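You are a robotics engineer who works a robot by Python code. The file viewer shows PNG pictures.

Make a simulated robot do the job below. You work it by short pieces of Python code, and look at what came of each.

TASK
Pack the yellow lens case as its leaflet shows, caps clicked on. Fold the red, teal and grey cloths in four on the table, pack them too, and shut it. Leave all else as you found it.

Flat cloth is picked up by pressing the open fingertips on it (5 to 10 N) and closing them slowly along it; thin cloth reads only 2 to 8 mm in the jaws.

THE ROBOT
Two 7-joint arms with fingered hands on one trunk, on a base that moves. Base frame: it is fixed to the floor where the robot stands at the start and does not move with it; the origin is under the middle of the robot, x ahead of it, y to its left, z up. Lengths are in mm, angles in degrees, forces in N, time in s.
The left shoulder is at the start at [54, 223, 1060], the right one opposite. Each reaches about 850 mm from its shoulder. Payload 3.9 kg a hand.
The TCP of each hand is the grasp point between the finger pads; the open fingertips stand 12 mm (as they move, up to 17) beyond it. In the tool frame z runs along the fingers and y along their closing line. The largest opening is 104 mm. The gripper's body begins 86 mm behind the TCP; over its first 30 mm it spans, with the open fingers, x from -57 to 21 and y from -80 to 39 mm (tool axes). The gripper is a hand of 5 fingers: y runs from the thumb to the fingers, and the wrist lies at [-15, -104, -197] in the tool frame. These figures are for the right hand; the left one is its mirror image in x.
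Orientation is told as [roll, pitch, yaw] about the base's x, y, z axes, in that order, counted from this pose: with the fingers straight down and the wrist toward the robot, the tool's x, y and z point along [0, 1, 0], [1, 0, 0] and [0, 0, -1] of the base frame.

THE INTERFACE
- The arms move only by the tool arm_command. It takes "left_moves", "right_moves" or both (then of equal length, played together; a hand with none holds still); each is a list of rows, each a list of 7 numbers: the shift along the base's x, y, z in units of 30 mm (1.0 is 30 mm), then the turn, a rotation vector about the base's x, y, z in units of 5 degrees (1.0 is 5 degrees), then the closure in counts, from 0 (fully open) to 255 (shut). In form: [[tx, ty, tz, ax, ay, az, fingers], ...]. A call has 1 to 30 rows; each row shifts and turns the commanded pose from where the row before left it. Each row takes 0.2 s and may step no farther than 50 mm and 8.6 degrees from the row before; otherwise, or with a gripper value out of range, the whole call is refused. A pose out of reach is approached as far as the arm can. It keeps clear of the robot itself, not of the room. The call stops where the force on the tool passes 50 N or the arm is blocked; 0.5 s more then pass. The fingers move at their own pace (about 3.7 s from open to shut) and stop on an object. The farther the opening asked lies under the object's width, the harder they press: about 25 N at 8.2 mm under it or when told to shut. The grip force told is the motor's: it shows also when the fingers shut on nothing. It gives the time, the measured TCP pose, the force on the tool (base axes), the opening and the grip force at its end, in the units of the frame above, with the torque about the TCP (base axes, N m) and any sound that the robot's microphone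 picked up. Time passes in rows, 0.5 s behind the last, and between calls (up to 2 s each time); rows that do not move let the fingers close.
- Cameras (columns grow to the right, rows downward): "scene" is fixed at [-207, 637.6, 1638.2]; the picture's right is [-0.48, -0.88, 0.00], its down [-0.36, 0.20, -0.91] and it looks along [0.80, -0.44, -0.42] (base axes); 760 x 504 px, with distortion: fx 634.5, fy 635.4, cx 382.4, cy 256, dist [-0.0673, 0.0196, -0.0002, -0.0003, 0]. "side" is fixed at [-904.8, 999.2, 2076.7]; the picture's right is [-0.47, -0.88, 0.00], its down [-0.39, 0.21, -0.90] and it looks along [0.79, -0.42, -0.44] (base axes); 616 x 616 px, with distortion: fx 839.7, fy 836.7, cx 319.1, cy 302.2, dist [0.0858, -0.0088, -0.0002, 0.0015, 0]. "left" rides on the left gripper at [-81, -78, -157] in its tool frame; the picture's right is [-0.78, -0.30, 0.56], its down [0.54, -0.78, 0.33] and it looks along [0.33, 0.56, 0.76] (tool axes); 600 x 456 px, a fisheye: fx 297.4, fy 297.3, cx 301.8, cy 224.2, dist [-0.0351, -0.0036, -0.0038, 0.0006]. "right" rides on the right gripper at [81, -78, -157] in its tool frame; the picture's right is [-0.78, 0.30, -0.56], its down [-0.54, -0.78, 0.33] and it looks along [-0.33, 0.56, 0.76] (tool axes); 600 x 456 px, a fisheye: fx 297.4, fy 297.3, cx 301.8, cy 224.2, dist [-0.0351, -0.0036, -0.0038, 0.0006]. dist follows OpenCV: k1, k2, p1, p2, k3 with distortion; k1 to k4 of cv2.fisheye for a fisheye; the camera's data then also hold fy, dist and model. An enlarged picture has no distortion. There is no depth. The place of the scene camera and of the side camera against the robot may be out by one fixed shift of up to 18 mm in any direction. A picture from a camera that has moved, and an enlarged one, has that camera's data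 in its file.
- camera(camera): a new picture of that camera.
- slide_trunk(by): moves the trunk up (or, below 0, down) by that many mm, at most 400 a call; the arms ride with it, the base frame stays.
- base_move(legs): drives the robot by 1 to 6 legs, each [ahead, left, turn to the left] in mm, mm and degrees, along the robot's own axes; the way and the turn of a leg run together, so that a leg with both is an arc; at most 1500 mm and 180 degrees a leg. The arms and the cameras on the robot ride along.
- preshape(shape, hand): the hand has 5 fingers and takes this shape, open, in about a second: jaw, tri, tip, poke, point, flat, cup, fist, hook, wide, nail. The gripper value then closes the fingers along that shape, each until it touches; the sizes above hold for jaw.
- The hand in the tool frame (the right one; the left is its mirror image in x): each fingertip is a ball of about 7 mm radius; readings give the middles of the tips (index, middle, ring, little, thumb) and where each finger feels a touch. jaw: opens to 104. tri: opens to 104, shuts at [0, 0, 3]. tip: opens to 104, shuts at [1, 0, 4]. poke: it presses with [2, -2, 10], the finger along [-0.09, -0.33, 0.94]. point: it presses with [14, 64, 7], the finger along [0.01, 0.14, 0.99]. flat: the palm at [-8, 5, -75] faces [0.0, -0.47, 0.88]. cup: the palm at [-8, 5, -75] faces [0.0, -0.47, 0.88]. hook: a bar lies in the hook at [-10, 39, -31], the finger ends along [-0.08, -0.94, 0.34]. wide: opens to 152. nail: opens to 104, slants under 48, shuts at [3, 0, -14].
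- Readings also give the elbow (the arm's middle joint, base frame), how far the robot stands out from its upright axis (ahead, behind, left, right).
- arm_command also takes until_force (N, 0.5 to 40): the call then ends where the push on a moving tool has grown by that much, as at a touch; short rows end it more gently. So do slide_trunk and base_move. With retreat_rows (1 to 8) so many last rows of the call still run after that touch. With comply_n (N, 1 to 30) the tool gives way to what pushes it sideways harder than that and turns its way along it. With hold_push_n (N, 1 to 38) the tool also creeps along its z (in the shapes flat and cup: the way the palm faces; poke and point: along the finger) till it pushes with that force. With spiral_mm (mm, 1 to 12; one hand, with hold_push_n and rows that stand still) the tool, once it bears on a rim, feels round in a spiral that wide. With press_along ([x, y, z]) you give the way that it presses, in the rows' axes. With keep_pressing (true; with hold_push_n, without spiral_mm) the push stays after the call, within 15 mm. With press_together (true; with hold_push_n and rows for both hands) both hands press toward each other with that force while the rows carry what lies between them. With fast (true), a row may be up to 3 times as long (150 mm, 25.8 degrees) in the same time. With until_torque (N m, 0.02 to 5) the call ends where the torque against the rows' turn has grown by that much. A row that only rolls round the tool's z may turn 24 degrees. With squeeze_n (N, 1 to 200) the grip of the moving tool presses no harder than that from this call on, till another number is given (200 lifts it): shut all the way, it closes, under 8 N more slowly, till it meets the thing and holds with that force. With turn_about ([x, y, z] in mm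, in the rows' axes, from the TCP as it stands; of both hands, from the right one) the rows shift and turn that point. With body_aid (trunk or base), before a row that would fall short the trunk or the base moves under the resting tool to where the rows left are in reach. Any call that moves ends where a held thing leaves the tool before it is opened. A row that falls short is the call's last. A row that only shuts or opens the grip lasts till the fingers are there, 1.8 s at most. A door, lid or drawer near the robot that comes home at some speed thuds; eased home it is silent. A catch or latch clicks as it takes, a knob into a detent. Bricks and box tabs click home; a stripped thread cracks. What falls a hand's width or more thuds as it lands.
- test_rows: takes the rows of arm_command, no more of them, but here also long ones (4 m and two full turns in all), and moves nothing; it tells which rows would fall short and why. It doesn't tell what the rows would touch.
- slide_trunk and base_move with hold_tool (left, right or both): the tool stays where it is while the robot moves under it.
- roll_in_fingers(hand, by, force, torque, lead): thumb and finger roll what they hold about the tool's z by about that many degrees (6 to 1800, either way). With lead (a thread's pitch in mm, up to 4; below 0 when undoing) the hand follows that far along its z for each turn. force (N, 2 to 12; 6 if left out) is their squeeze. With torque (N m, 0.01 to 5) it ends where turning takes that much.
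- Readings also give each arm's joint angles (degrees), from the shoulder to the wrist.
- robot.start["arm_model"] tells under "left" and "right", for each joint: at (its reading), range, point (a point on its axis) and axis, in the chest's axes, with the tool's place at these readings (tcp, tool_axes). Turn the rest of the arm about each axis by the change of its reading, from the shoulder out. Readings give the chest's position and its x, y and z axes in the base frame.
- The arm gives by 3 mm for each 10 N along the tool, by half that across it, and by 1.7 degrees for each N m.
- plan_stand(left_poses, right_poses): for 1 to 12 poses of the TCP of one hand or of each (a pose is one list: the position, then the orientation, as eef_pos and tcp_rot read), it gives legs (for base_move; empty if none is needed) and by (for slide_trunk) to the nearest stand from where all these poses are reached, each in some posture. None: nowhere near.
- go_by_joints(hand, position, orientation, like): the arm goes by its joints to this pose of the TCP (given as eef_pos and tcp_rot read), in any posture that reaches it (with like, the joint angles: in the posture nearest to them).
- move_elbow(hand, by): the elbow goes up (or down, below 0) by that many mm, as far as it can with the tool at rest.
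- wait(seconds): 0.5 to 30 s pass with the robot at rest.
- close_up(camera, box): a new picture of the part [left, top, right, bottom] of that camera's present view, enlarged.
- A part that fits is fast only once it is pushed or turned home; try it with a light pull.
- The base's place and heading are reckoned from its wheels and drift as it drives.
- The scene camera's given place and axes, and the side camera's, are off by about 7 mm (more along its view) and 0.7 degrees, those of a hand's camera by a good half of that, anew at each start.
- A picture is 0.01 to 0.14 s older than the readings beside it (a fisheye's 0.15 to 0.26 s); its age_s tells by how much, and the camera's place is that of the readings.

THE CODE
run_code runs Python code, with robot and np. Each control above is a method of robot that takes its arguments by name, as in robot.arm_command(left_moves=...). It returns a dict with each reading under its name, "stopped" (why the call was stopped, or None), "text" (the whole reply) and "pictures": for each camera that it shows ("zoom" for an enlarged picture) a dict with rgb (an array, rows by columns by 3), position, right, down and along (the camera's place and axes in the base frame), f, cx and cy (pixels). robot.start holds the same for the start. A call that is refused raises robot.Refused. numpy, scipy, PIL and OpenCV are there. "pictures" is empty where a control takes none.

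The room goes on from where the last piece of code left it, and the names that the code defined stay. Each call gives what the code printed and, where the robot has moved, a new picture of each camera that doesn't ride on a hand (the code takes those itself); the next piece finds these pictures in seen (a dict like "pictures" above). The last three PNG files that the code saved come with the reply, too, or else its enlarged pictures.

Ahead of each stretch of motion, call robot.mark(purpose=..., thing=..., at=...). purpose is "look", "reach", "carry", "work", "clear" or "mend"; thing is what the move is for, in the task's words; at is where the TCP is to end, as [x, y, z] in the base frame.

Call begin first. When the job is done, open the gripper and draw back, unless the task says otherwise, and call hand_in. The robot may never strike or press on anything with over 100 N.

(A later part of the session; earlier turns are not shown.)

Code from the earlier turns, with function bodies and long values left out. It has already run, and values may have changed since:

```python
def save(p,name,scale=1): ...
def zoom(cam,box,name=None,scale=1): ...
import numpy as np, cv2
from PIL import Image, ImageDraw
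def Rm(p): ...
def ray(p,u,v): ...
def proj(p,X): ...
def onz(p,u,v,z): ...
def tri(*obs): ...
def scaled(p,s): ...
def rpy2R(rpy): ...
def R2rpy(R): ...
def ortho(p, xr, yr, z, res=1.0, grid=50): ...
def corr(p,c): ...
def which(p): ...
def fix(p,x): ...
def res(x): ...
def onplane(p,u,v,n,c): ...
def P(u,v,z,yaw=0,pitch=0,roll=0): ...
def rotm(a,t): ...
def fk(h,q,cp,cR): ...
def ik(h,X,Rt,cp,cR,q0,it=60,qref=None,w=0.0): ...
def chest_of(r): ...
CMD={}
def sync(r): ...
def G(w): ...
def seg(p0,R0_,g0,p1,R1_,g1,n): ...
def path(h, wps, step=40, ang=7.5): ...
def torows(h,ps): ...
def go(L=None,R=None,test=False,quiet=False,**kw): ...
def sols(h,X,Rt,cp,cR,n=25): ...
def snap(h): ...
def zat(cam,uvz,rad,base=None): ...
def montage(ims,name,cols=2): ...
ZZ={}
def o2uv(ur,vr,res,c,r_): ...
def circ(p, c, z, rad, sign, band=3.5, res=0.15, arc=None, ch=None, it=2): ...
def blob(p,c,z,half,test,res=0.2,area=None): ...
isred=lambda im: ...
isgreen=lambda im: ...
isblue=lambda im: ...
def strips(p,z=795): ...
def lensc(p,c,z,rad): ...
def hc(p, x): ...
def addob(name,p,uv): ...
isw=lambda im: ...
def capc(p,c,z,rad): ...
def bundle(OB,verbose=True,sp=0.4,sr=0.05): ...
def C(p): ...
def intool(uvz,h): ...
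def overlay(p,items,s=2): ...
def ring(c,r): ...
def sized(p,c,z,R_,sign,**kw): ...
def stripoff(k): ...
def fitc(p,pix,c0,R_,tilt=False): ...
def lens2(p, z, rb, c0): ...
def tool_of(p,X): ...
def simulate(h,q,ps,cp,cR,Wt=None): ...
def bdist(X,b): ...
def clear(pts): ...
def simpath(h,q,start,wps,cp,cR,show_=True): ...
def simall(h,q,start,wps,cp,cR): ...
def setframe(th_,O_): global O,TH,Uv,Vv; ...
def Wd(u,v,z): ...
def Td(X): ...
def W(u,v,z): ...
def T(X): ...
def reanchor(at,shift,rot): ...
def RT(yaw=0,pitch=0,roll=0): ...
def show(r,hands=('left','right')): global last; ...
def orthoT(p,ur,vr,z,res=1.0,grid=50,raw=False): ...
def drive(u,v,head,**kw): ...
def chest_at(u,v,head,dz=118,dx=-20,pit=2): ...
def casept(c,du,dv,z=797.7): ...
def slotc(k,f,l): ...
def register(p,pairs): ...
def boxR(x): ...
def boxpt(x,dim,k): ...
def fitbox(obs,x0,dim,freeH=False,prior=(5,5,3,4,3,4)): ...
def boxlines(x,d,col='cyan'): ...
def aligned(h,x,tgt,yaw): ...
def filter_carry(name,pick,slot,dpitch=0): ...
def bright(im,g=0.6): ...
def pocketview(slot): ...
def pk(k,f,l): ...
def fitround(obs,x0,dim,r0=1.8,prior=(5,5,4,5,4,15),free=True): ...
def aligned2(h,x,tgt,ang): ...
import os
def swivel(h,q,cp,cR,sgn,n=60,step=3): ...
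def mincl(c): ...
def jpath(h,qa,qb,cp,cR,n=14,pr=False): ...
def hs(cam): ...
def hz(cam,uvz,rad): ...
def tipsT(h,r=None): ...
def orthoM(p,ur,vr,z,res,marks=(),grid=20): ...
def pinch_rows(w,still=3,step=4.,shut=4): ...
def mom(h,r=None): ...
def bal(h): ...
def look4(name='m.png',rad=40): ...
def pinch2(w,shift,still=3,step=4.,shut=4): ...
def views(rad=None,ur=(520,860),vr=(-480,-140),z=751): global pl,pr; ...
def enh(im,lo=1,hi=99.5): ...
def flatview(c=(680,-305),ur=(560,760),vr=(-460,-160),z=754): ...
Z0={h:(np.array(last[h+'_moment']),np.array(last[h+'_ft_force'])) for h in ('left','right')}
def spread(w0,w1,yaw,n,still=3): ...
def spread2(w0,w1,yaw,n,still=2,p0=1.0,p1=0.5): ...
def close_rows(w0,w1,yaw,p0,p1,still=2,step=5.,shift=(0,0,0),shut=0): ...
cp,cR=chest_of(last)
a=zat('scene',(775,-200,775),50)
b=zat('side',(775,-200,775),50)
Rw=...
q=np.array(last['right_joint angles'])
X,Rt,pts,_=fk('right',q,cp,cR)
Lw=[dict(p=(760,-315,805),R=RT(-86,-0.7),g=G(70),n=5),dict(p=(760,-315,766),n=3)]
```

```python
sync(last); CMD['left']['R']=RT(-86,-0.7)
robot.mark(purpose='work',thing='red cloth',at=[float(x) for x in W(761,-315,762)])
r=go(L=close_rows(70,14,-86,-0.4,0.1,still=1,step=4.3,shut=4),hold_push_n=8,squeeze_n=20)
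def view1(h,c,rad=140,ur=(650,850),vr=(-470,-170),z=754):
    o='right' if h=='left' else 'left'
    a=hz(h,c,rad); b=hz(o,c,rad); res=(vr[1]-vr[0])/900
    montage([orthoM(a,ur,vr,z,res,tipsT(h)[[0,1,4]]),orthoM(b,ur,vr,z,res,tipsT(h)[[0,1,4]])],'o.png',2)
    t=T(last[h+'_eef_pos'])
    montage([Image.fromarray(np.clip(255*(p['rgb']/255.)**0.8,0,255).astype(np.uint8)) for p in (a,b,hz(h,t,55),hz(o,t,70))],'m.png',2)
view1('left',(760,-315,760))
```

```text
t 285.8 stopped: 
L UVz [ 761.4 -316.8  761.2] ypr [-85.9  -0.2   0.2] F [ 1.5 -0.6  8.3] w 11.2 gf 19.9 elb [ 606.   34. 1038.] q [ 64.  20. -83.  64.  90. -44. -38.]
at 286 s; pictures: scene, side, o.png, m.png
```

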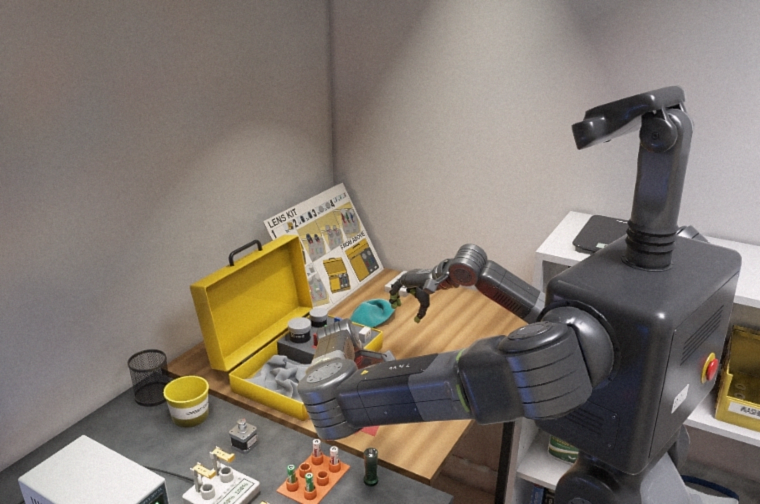

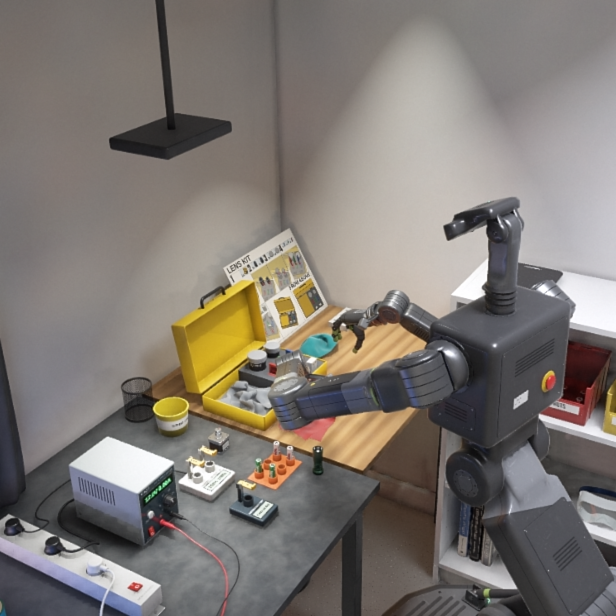

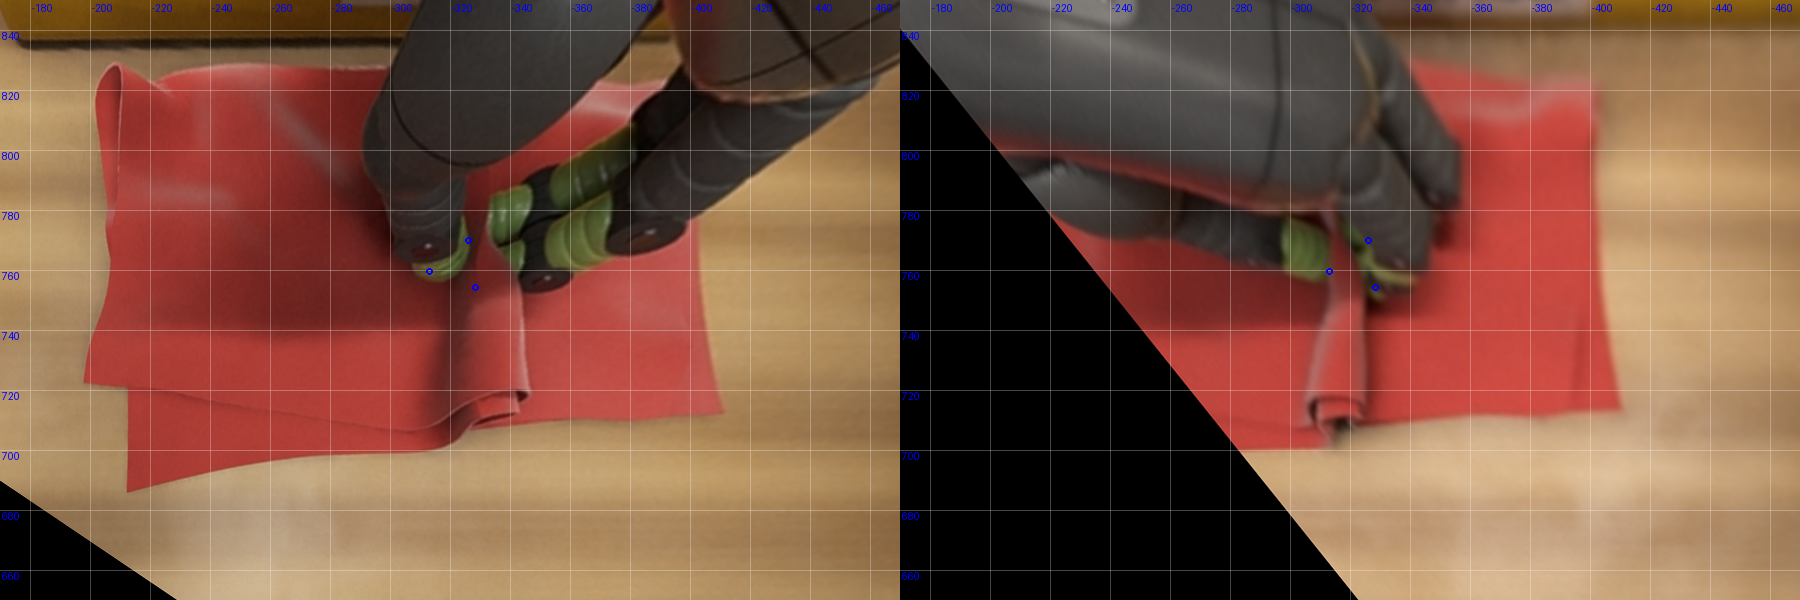

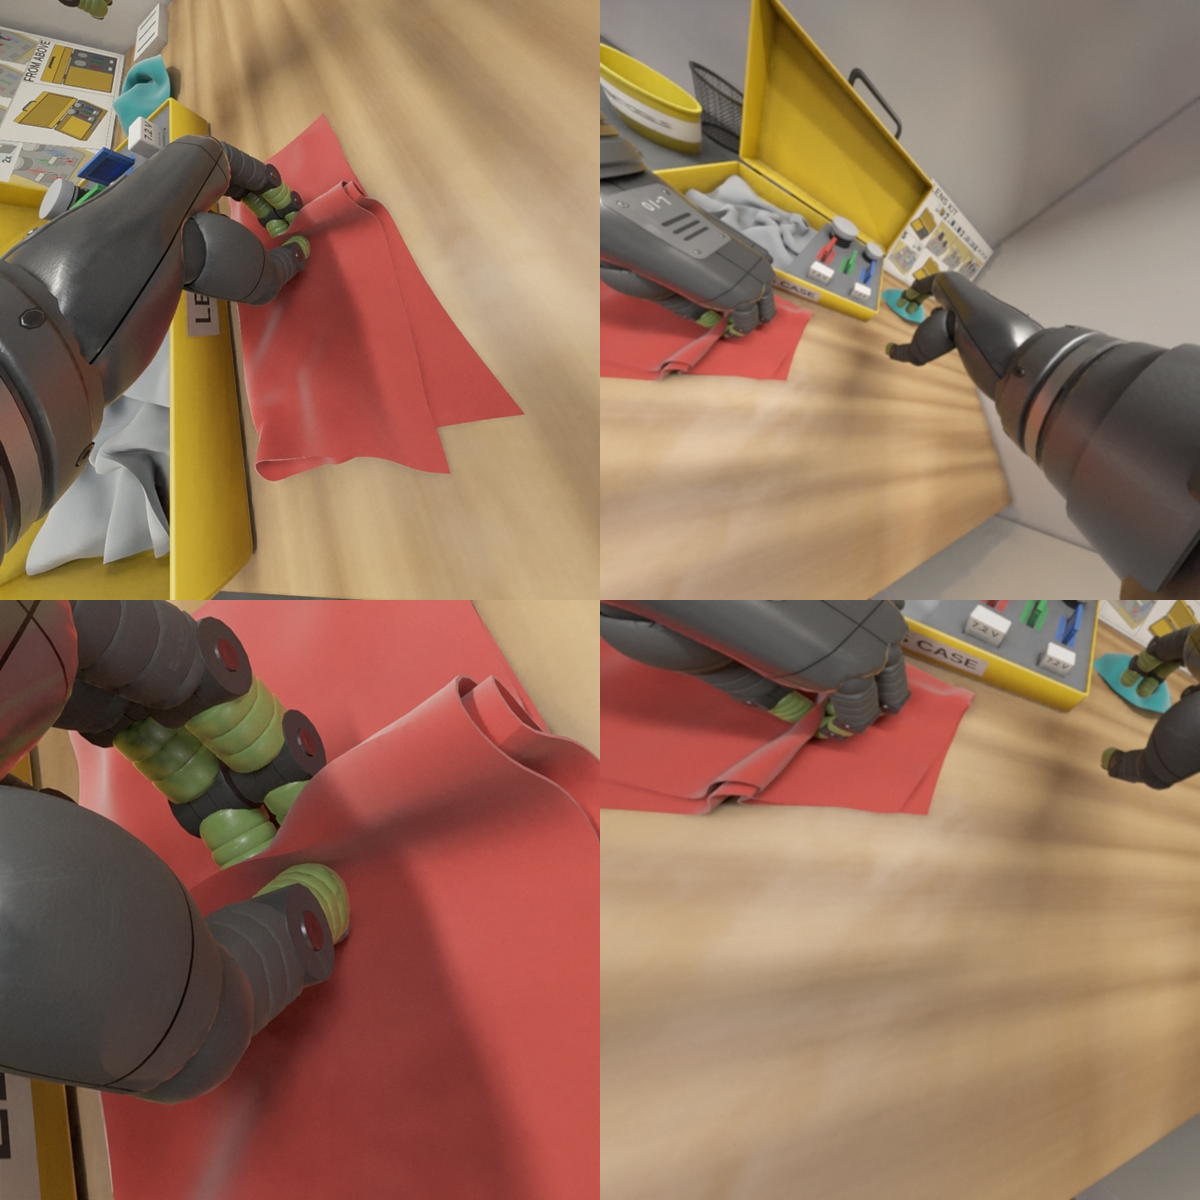

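```python
sync(last)
robot.mark(purpose='work',thing='red cloth',at=[float(x) for x in W(715,-222,772)])
r=go(L=[dict(d=(0,0,18),g=255,n=2),dict(p=(745,-320,840),n=3),dict(p=(715,-352,898),n=4),dict(n=2)])
a=hz('left',(715,-352,830),110); b=hz('right',(715,-352,830),110); c=zat('side',(715,-352,830),110); d=zat('scene',(715,-352,830),110)
montage([Image.fromarray(p['rgb']) for p in (a,b,c,d)],'m.png',2)
```

```text
t 288.3 stopped: 
L UVz [ 714.2 -350.6  893.2] ypr [-86.    0.3   0.2] F [1.2 0.4 0.6] w 7.3 gf 19.8 elb [ 628.   43. 1101.] q [ 76.  23. -83.  85.  83. -53. -12.]
at 290 s; pictures: scene, side, m.png
```

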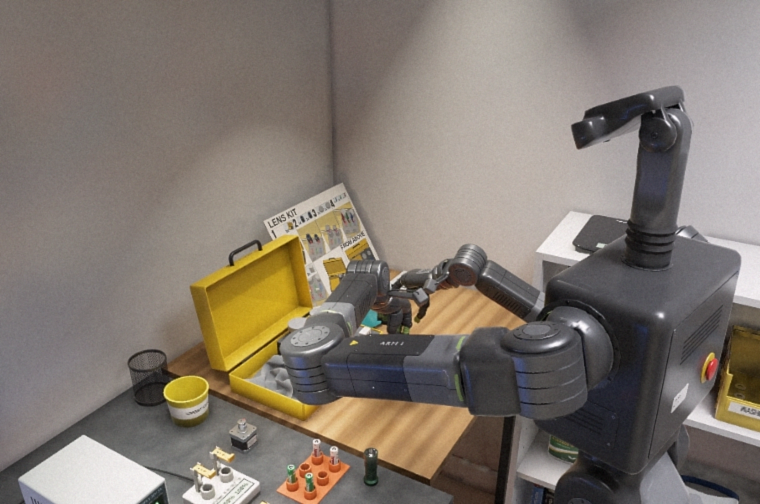

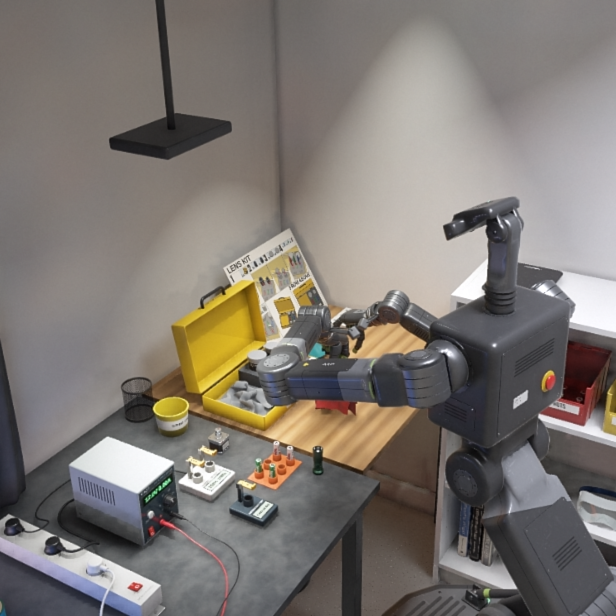

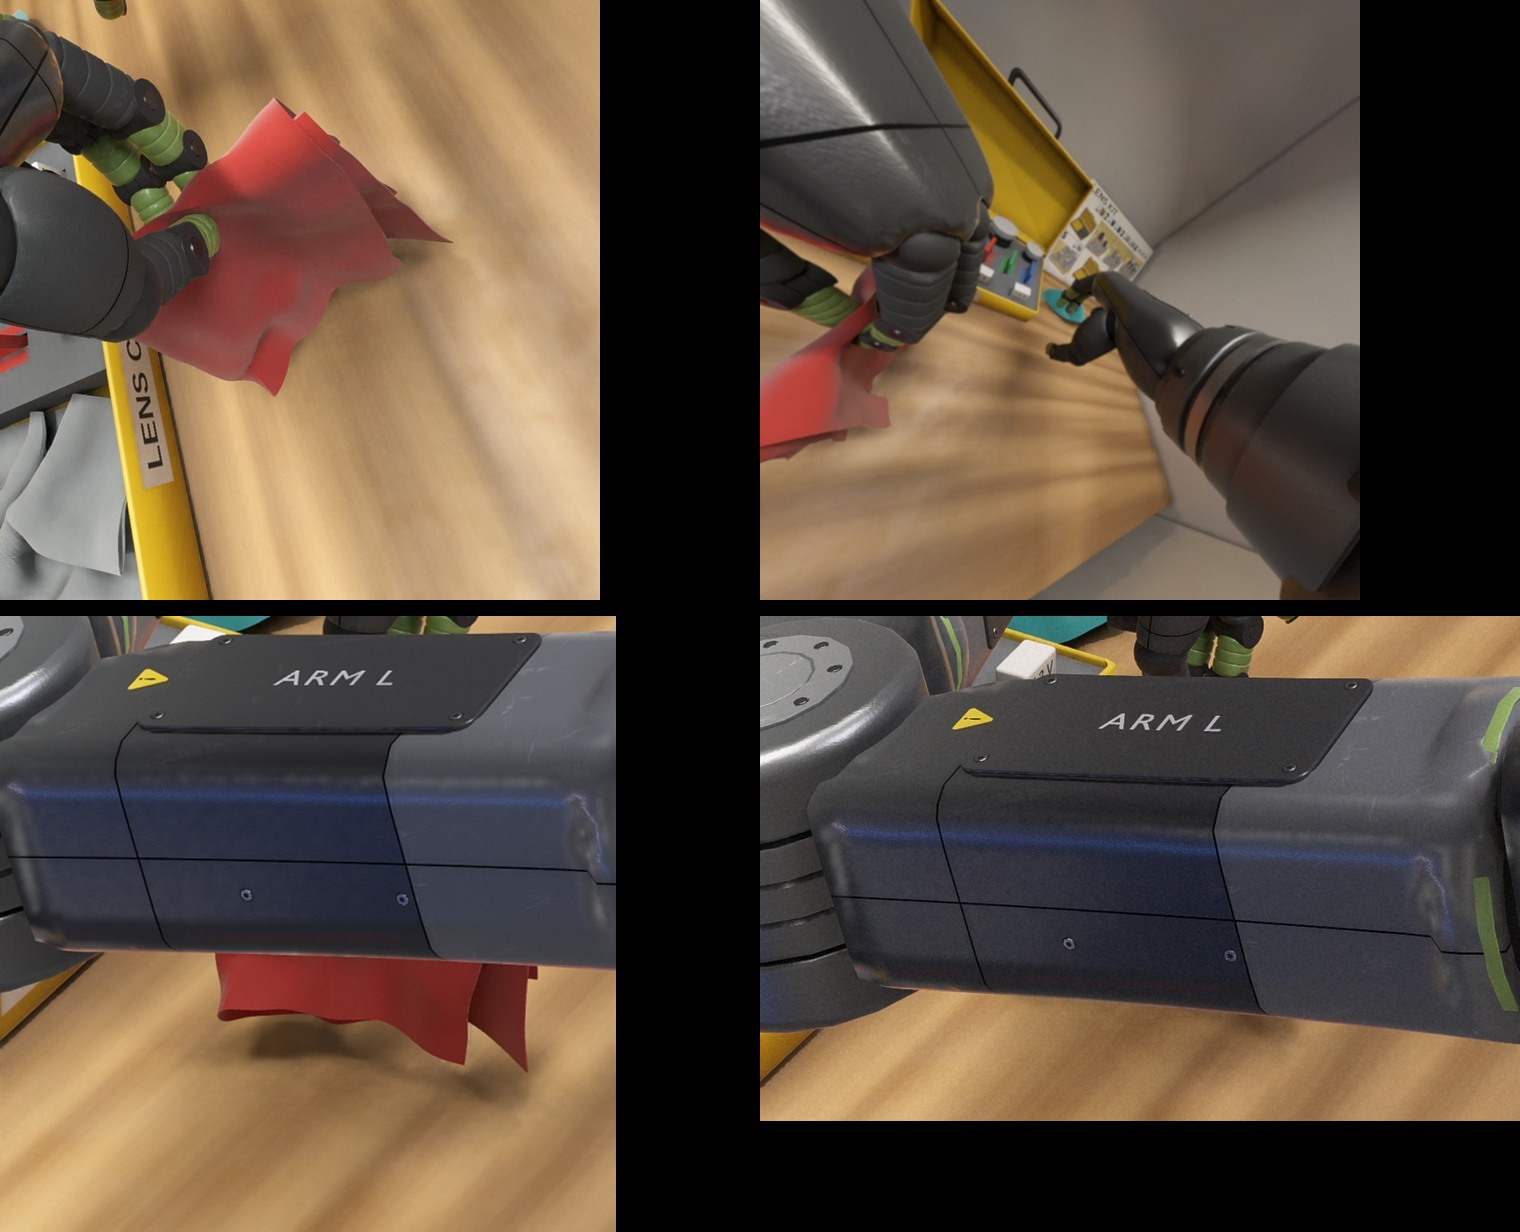

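```python
sync(last)
robot.mark(purpose='work',thing='red cloth',at=[float(x) for x in W(650,-250,773)])
Lw=[dict(p=(785,-268,898),R=RT(-8,0),g=255,n=11),dict(n=1),dict(p=(775,-267,882),n=1),dict(p=(735,-261,857),n=3),dict(p=(690,-255,810),R=RT(-8,5),n=4),dict(p=(660,-251,780),R=RT(-8,10),n=3),dict(p=(645,-249,773),R=RT(-8,12),n=2)]
t=go(L=Lw,test=True)
if 'every row' in t['text']:
    r=go(L=Lw)
    view1('left',(690,-255,760),ur=(590,810),vr=(-400,-130))
```

```text
25 rows: every row is in reach
left fingertips at the last pose, as now bent (base frame): [[696.0, 113.0, 767.0], [686.0, 131.0, 768.0], [682.0, 145.0, 837.0], [676.0, 156.0, 842.0], [680.0, 115.0, 773.0]]
t 295.3 stopped: 
L UVz [ 645.4 -248.2  772.9] ypr [-7.9 11.8 -0.1] F [-0.  -0.2  0.6] w 5.2 gf 20.2 elb [ 594.   76. 1029.] q [ 61.  27. -90. 106.  34. -84.  90.]
at 295 s; pictures: scene, side, o.png, m.png
```

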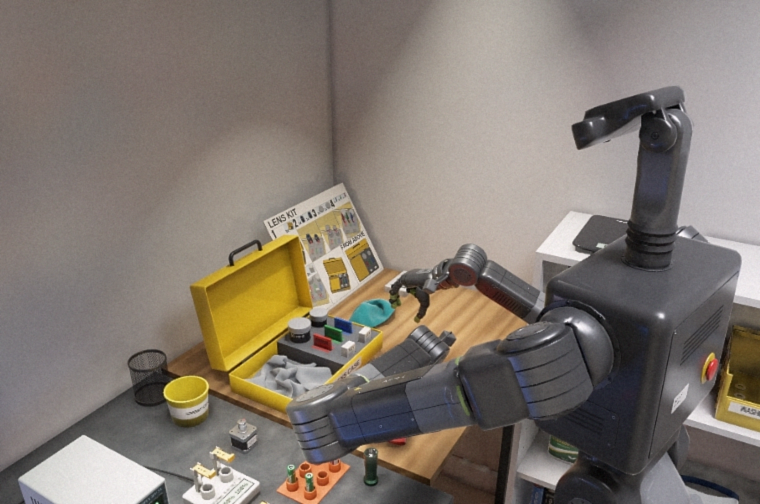

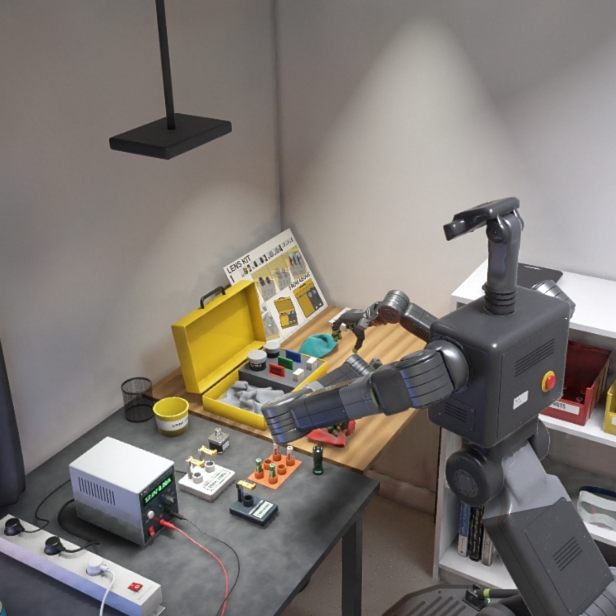

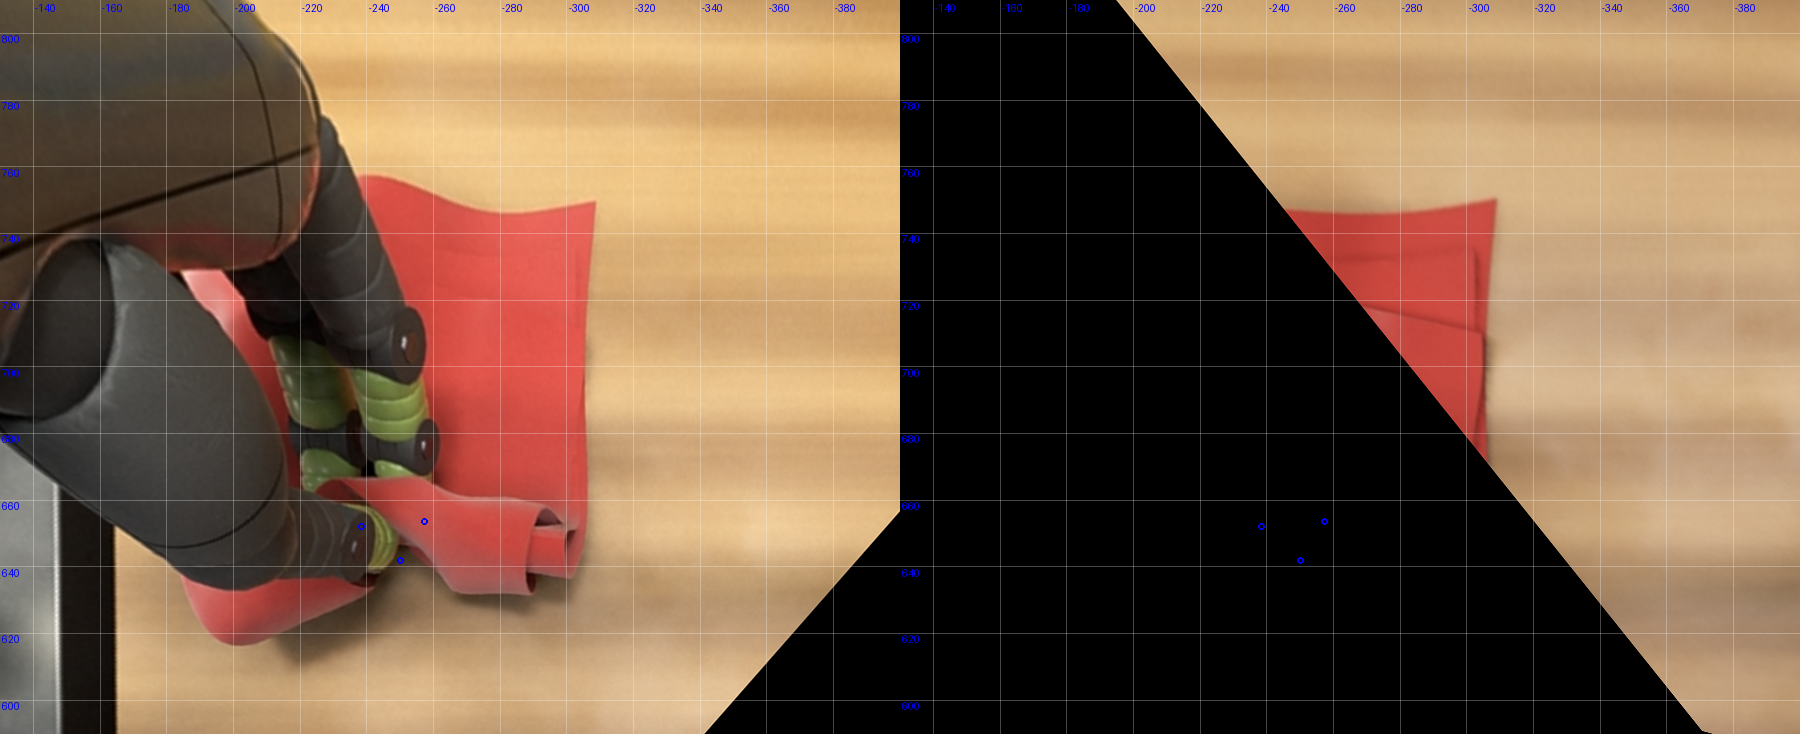

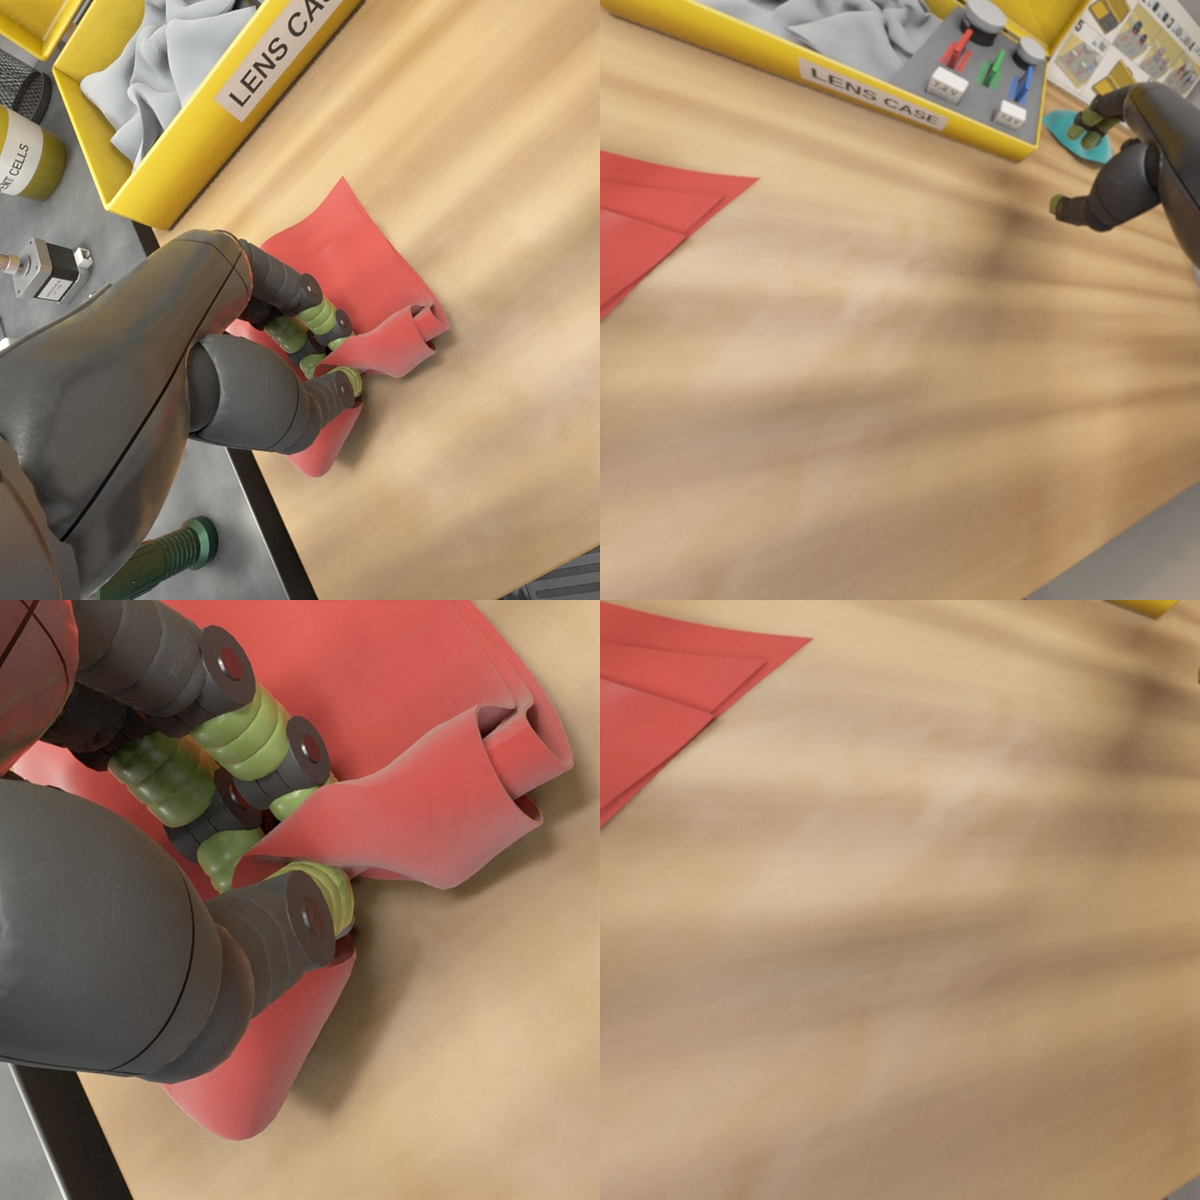

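```python
robot.mark(purpose='clear',thing='red cloth',at=[float(x) for x in W(640,-235,860)])
r=go(L=[dict(p=(636,-248,774),R=RT(-8,10),g=G(50),n=8),dict(p=(632,-246,810),R=RT(-8,5),g=G(66),n=3),dict(p=(640,-225,870),R=RT(-15,-5),g=G(70),n=3)])
view1('left',(690,-255,760),rad=110,ur=(590,810),vr=(-400,-130))
a=zat('scene',(690,-255,760),100); b=zat('side',(690,-255,760),100)
montage([Image.fromarray(p['rgb']) for p in (a,b)],'s.png',2)
```

```text
t 298.7 stopped: 
L UVz [ 640.6 -224.3  869.6] ypr [-15.1  -5.1  -0.1] F [-0.   0.4 -0.2] w 69.6 gf 0.0 elb [ 600.  116. 1066.] q [ 67.  35. -91. 128.  22. -92.  92.]
Traceback (most recent call last):
  File "code130", line 9, in view1
    montage([Image.fromarray(np.clip(255*(p['rgb']/255.)**0.8,0,255).astype(np.uint8)) for p in (a,b,hz(h,t,55),hz(o,t,70))],'m.png',2)
                                                                                                                ~~^^^^^^^^
  File "code97", line 5, in hz
    p=zat(cam,uvz,rad); p['cam']=cam; p['tR']=rpy2R(last[cam+'_tcp_rot']); return C(p)
  File "code17", line 9, in zat
    p=zoom(cam,box); p['cam']=cam
  File "code2", line 2, in zoom
    r=robot.close_up(camera=cam,box=box); p=r['pictures']['zoom']
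Refused: -55 is not a number from 0 to 600
at 299 s; pictures: scene, side, o.png
```

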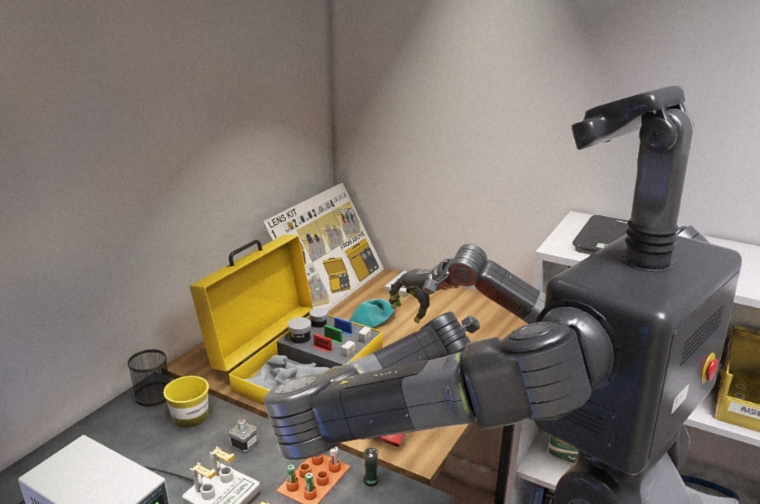

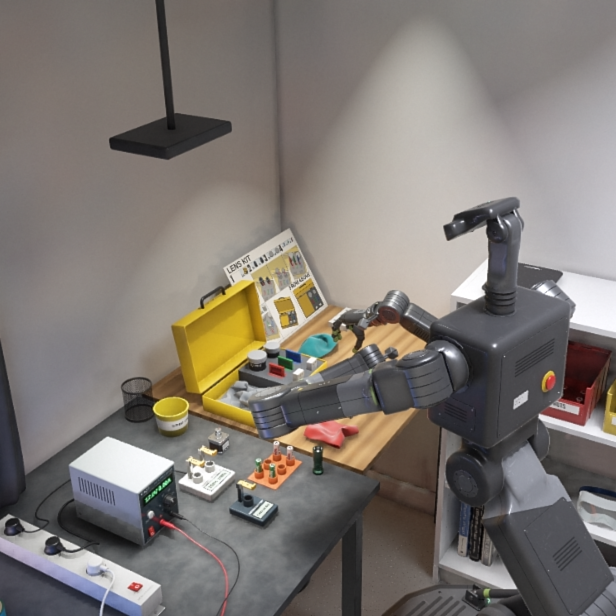

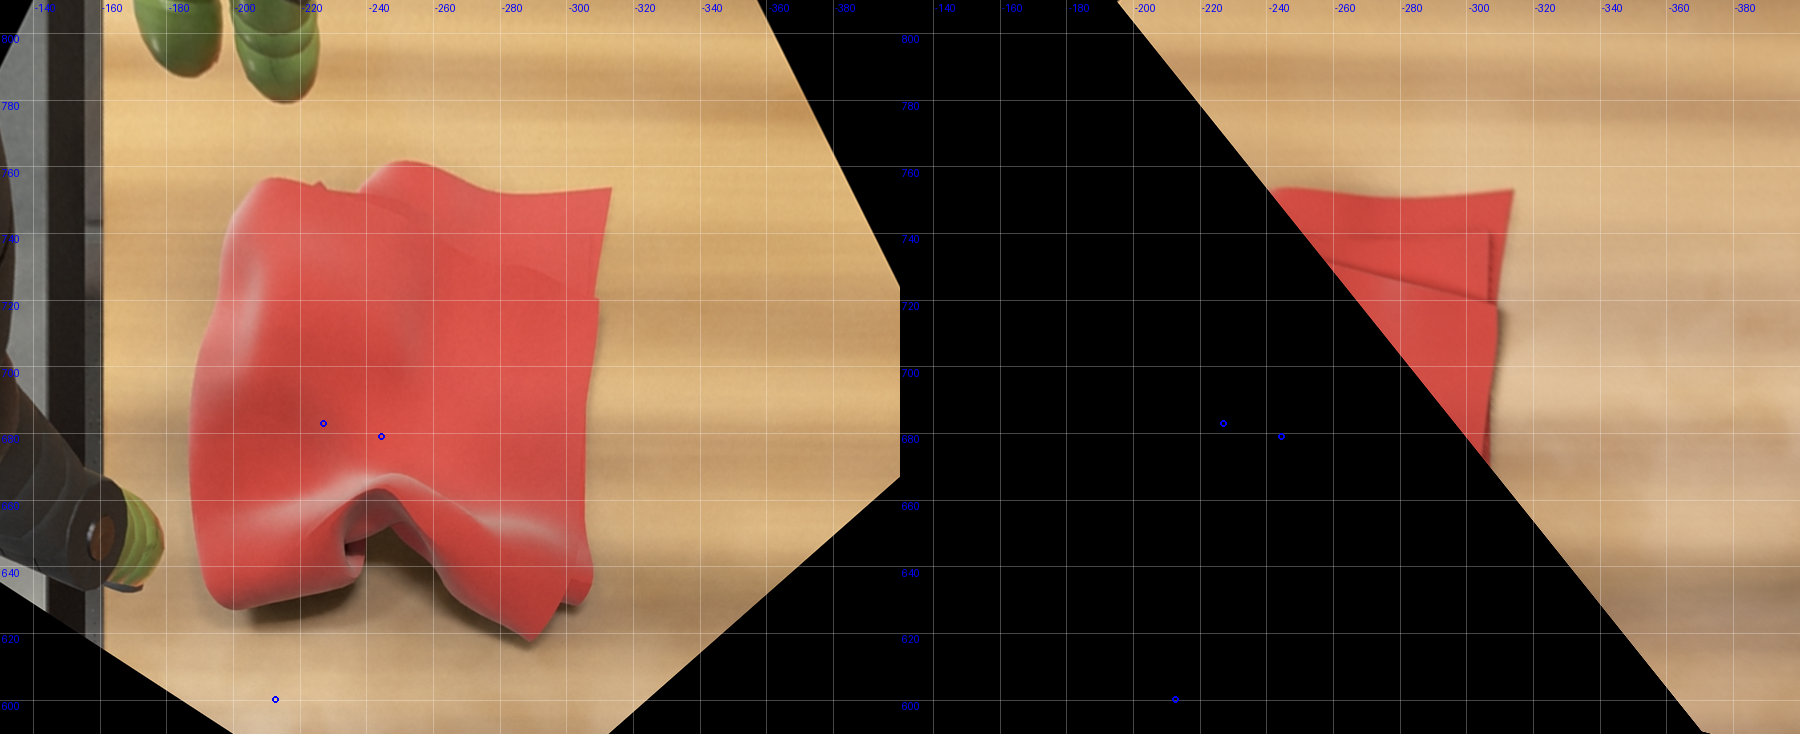

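```python
a=zat('scene',(680,-250,760),80); b=zat('side',(680,-250,760),80); c=hz('left',(690,-250,760),85)
montage([Image.fromarray(p['rgb']) for p in (a,b,c)],'s.png',3)
ZZ['greyL30']=hz('left',(940,-255,765),120); ZZ['greyR30']=hz('right',(940,-255,765),120); ZZ['greyS30']=zat('scene',(940,-255,765),110)
montage([Image.fromarray(scaled(ZZ[k],1.5)['rgb']) for k in ('greyL30','greyR30','greyL28','greyR27')],'m.png',2)
```

```text
at 299 s; pictures: m.png
```

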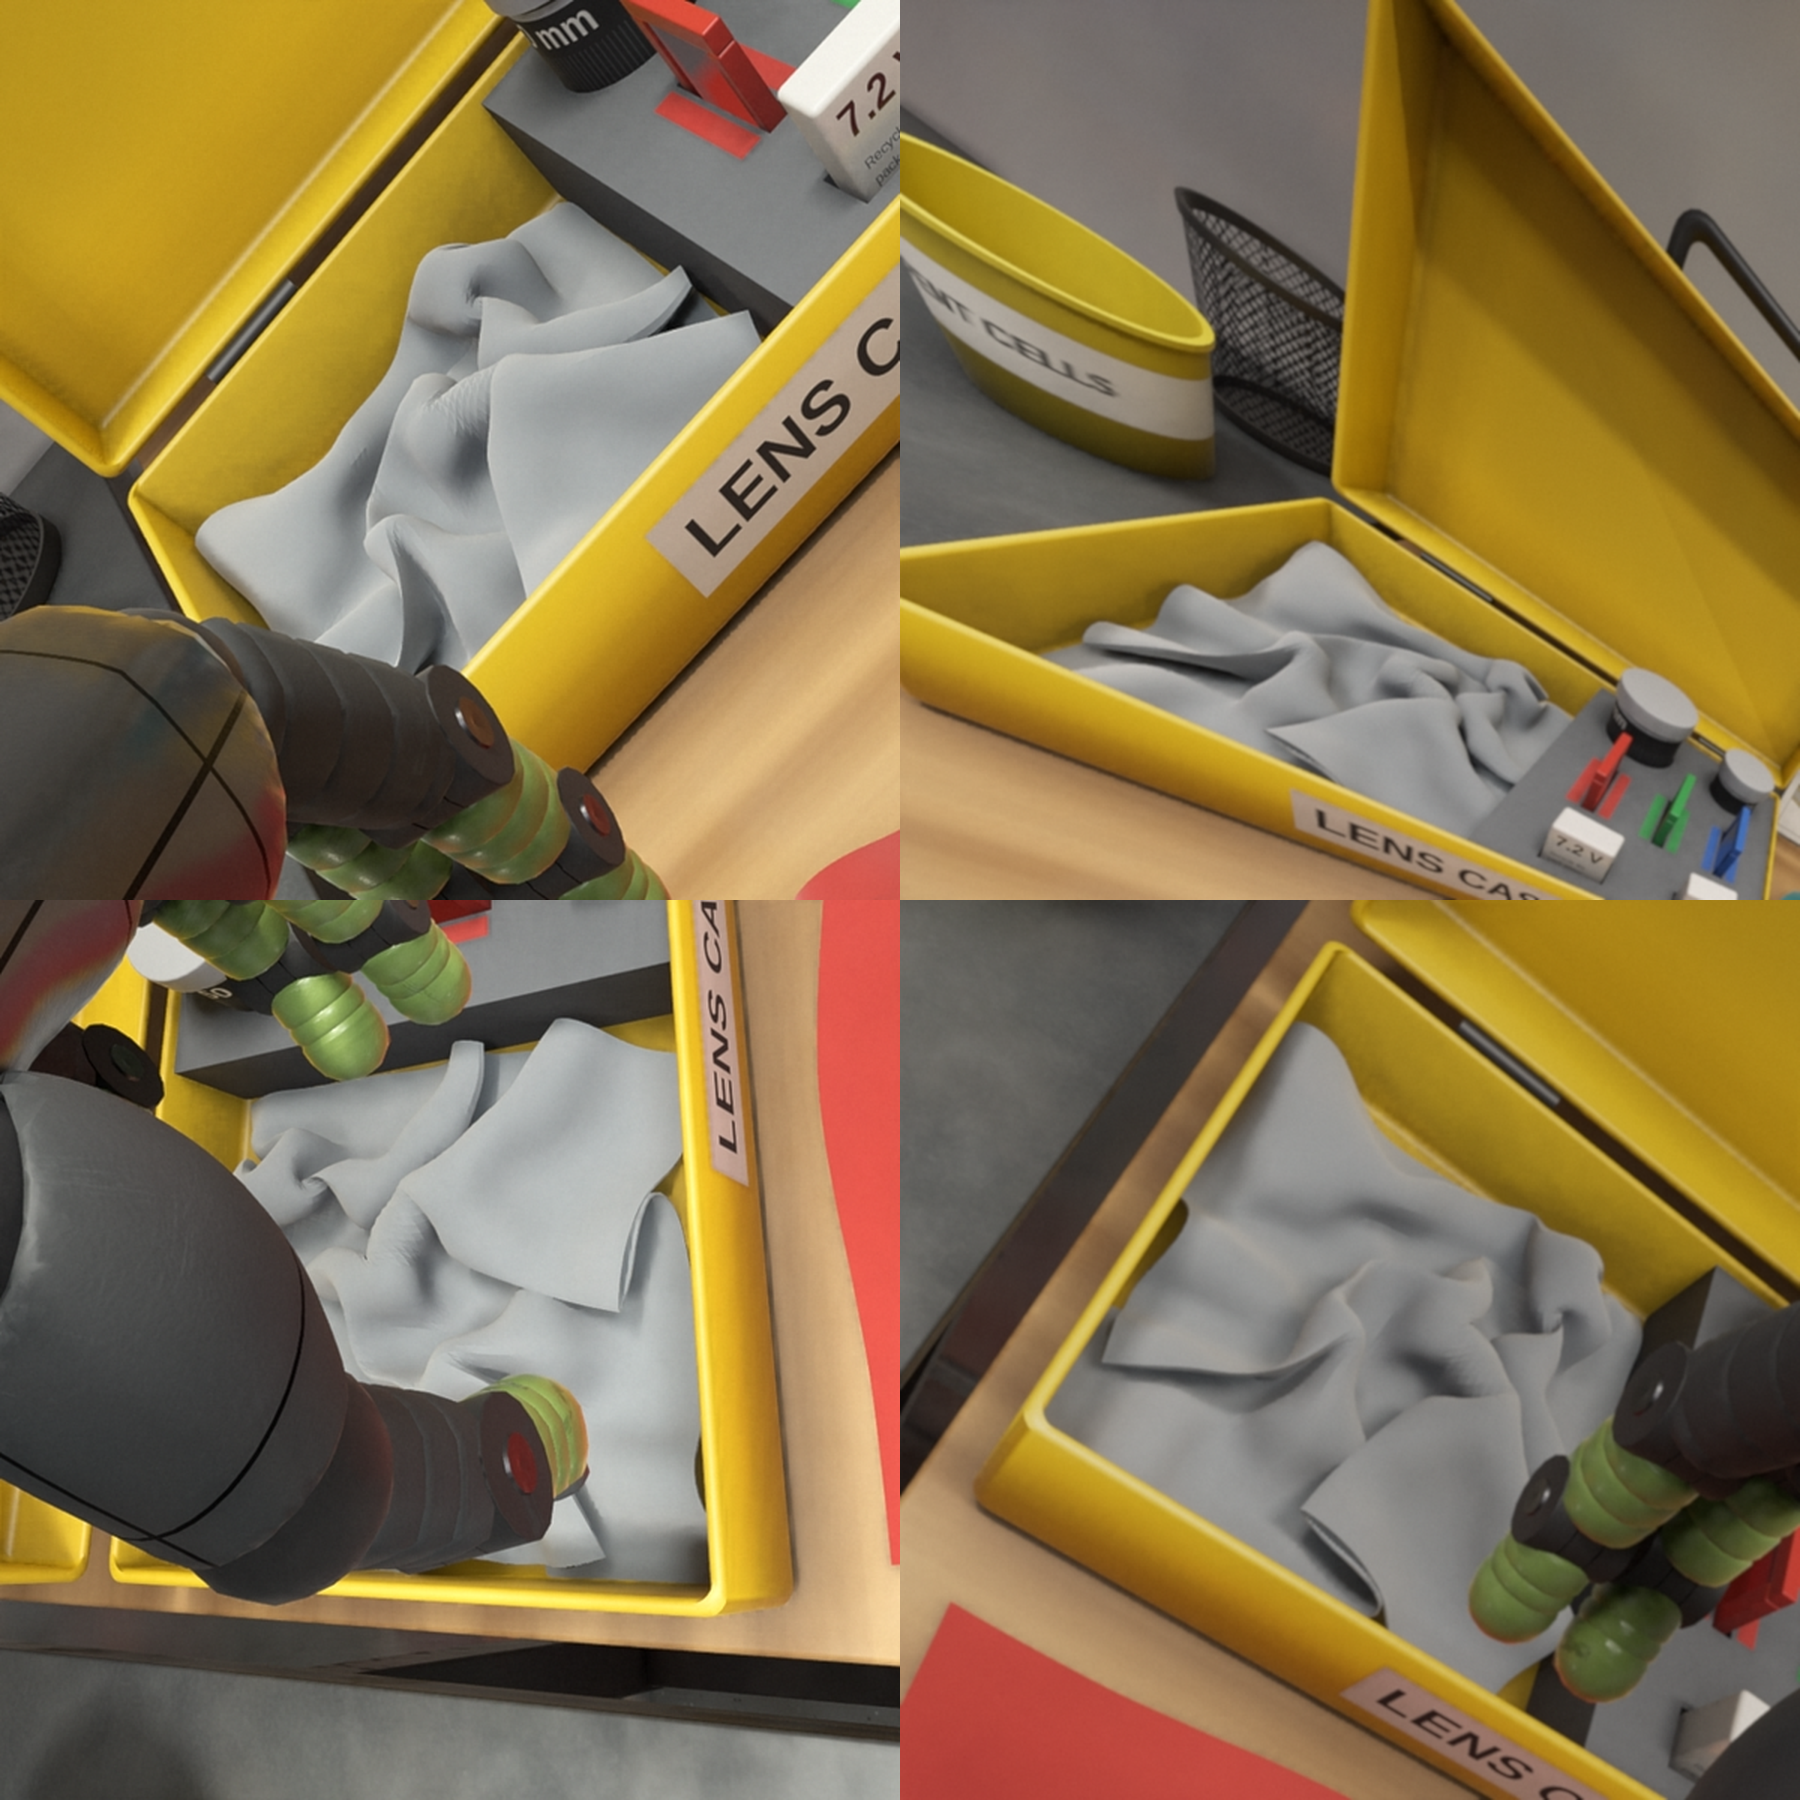

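```python
montage([Image.fromarray(p['rgb']) for p in (a,b,c)],'s2.png',3)
montage([orthoT(ZZ[k],(830,1060),(-350,-160),762,0.3,20) for k in ('greyL28','greyR27')]+[orthoT(C(ZZ[k]),(830,1060),(-350,-160),762,0.3,20) for k in ('greyR17',)],'o2.png',3)
```

```text
at 299 s; pictures: o2.png
```

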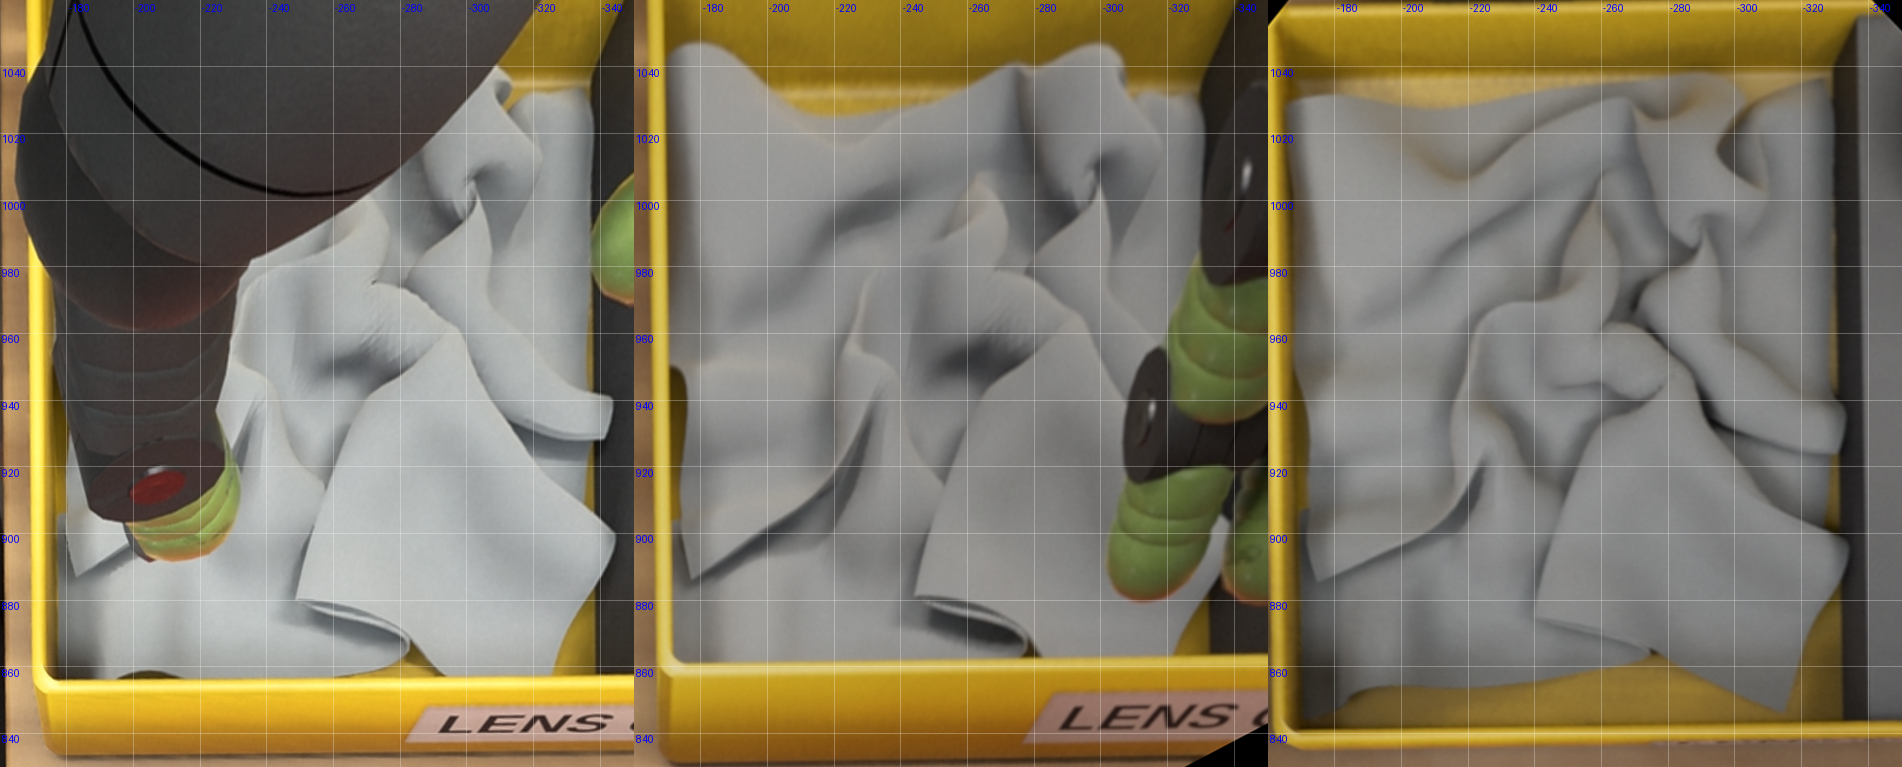

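View s2.png

```text
The path s2.png is not an absolute path, it should start with `/`. Maybe you meant /s2.png?
```

```python
print(os.getcwd(), [p['rgb'].shape for p in (a,b,c)])
montage([Image.fromarray(p['rgb']).resize((700,int(700*p['rgb'].shape[0]/p['rgb'].shape[1]))) for p in (a,b,c)],'pk.png',2)
ZZ['tealR30']=hz('right',(935,-600,765),110)
montage([Image.fromarray(scaled(ZZ[k],1.5)['rgb']) for k in ('tealR30','tealL28','tealL3','tealR3')],'t.png',2)
```

```text
/workdir/runs/start0 [(505, 760, 3), (616, 616, 3), (600, 600, 3)]
at 299 s; pictures: pk.png, t.png
```

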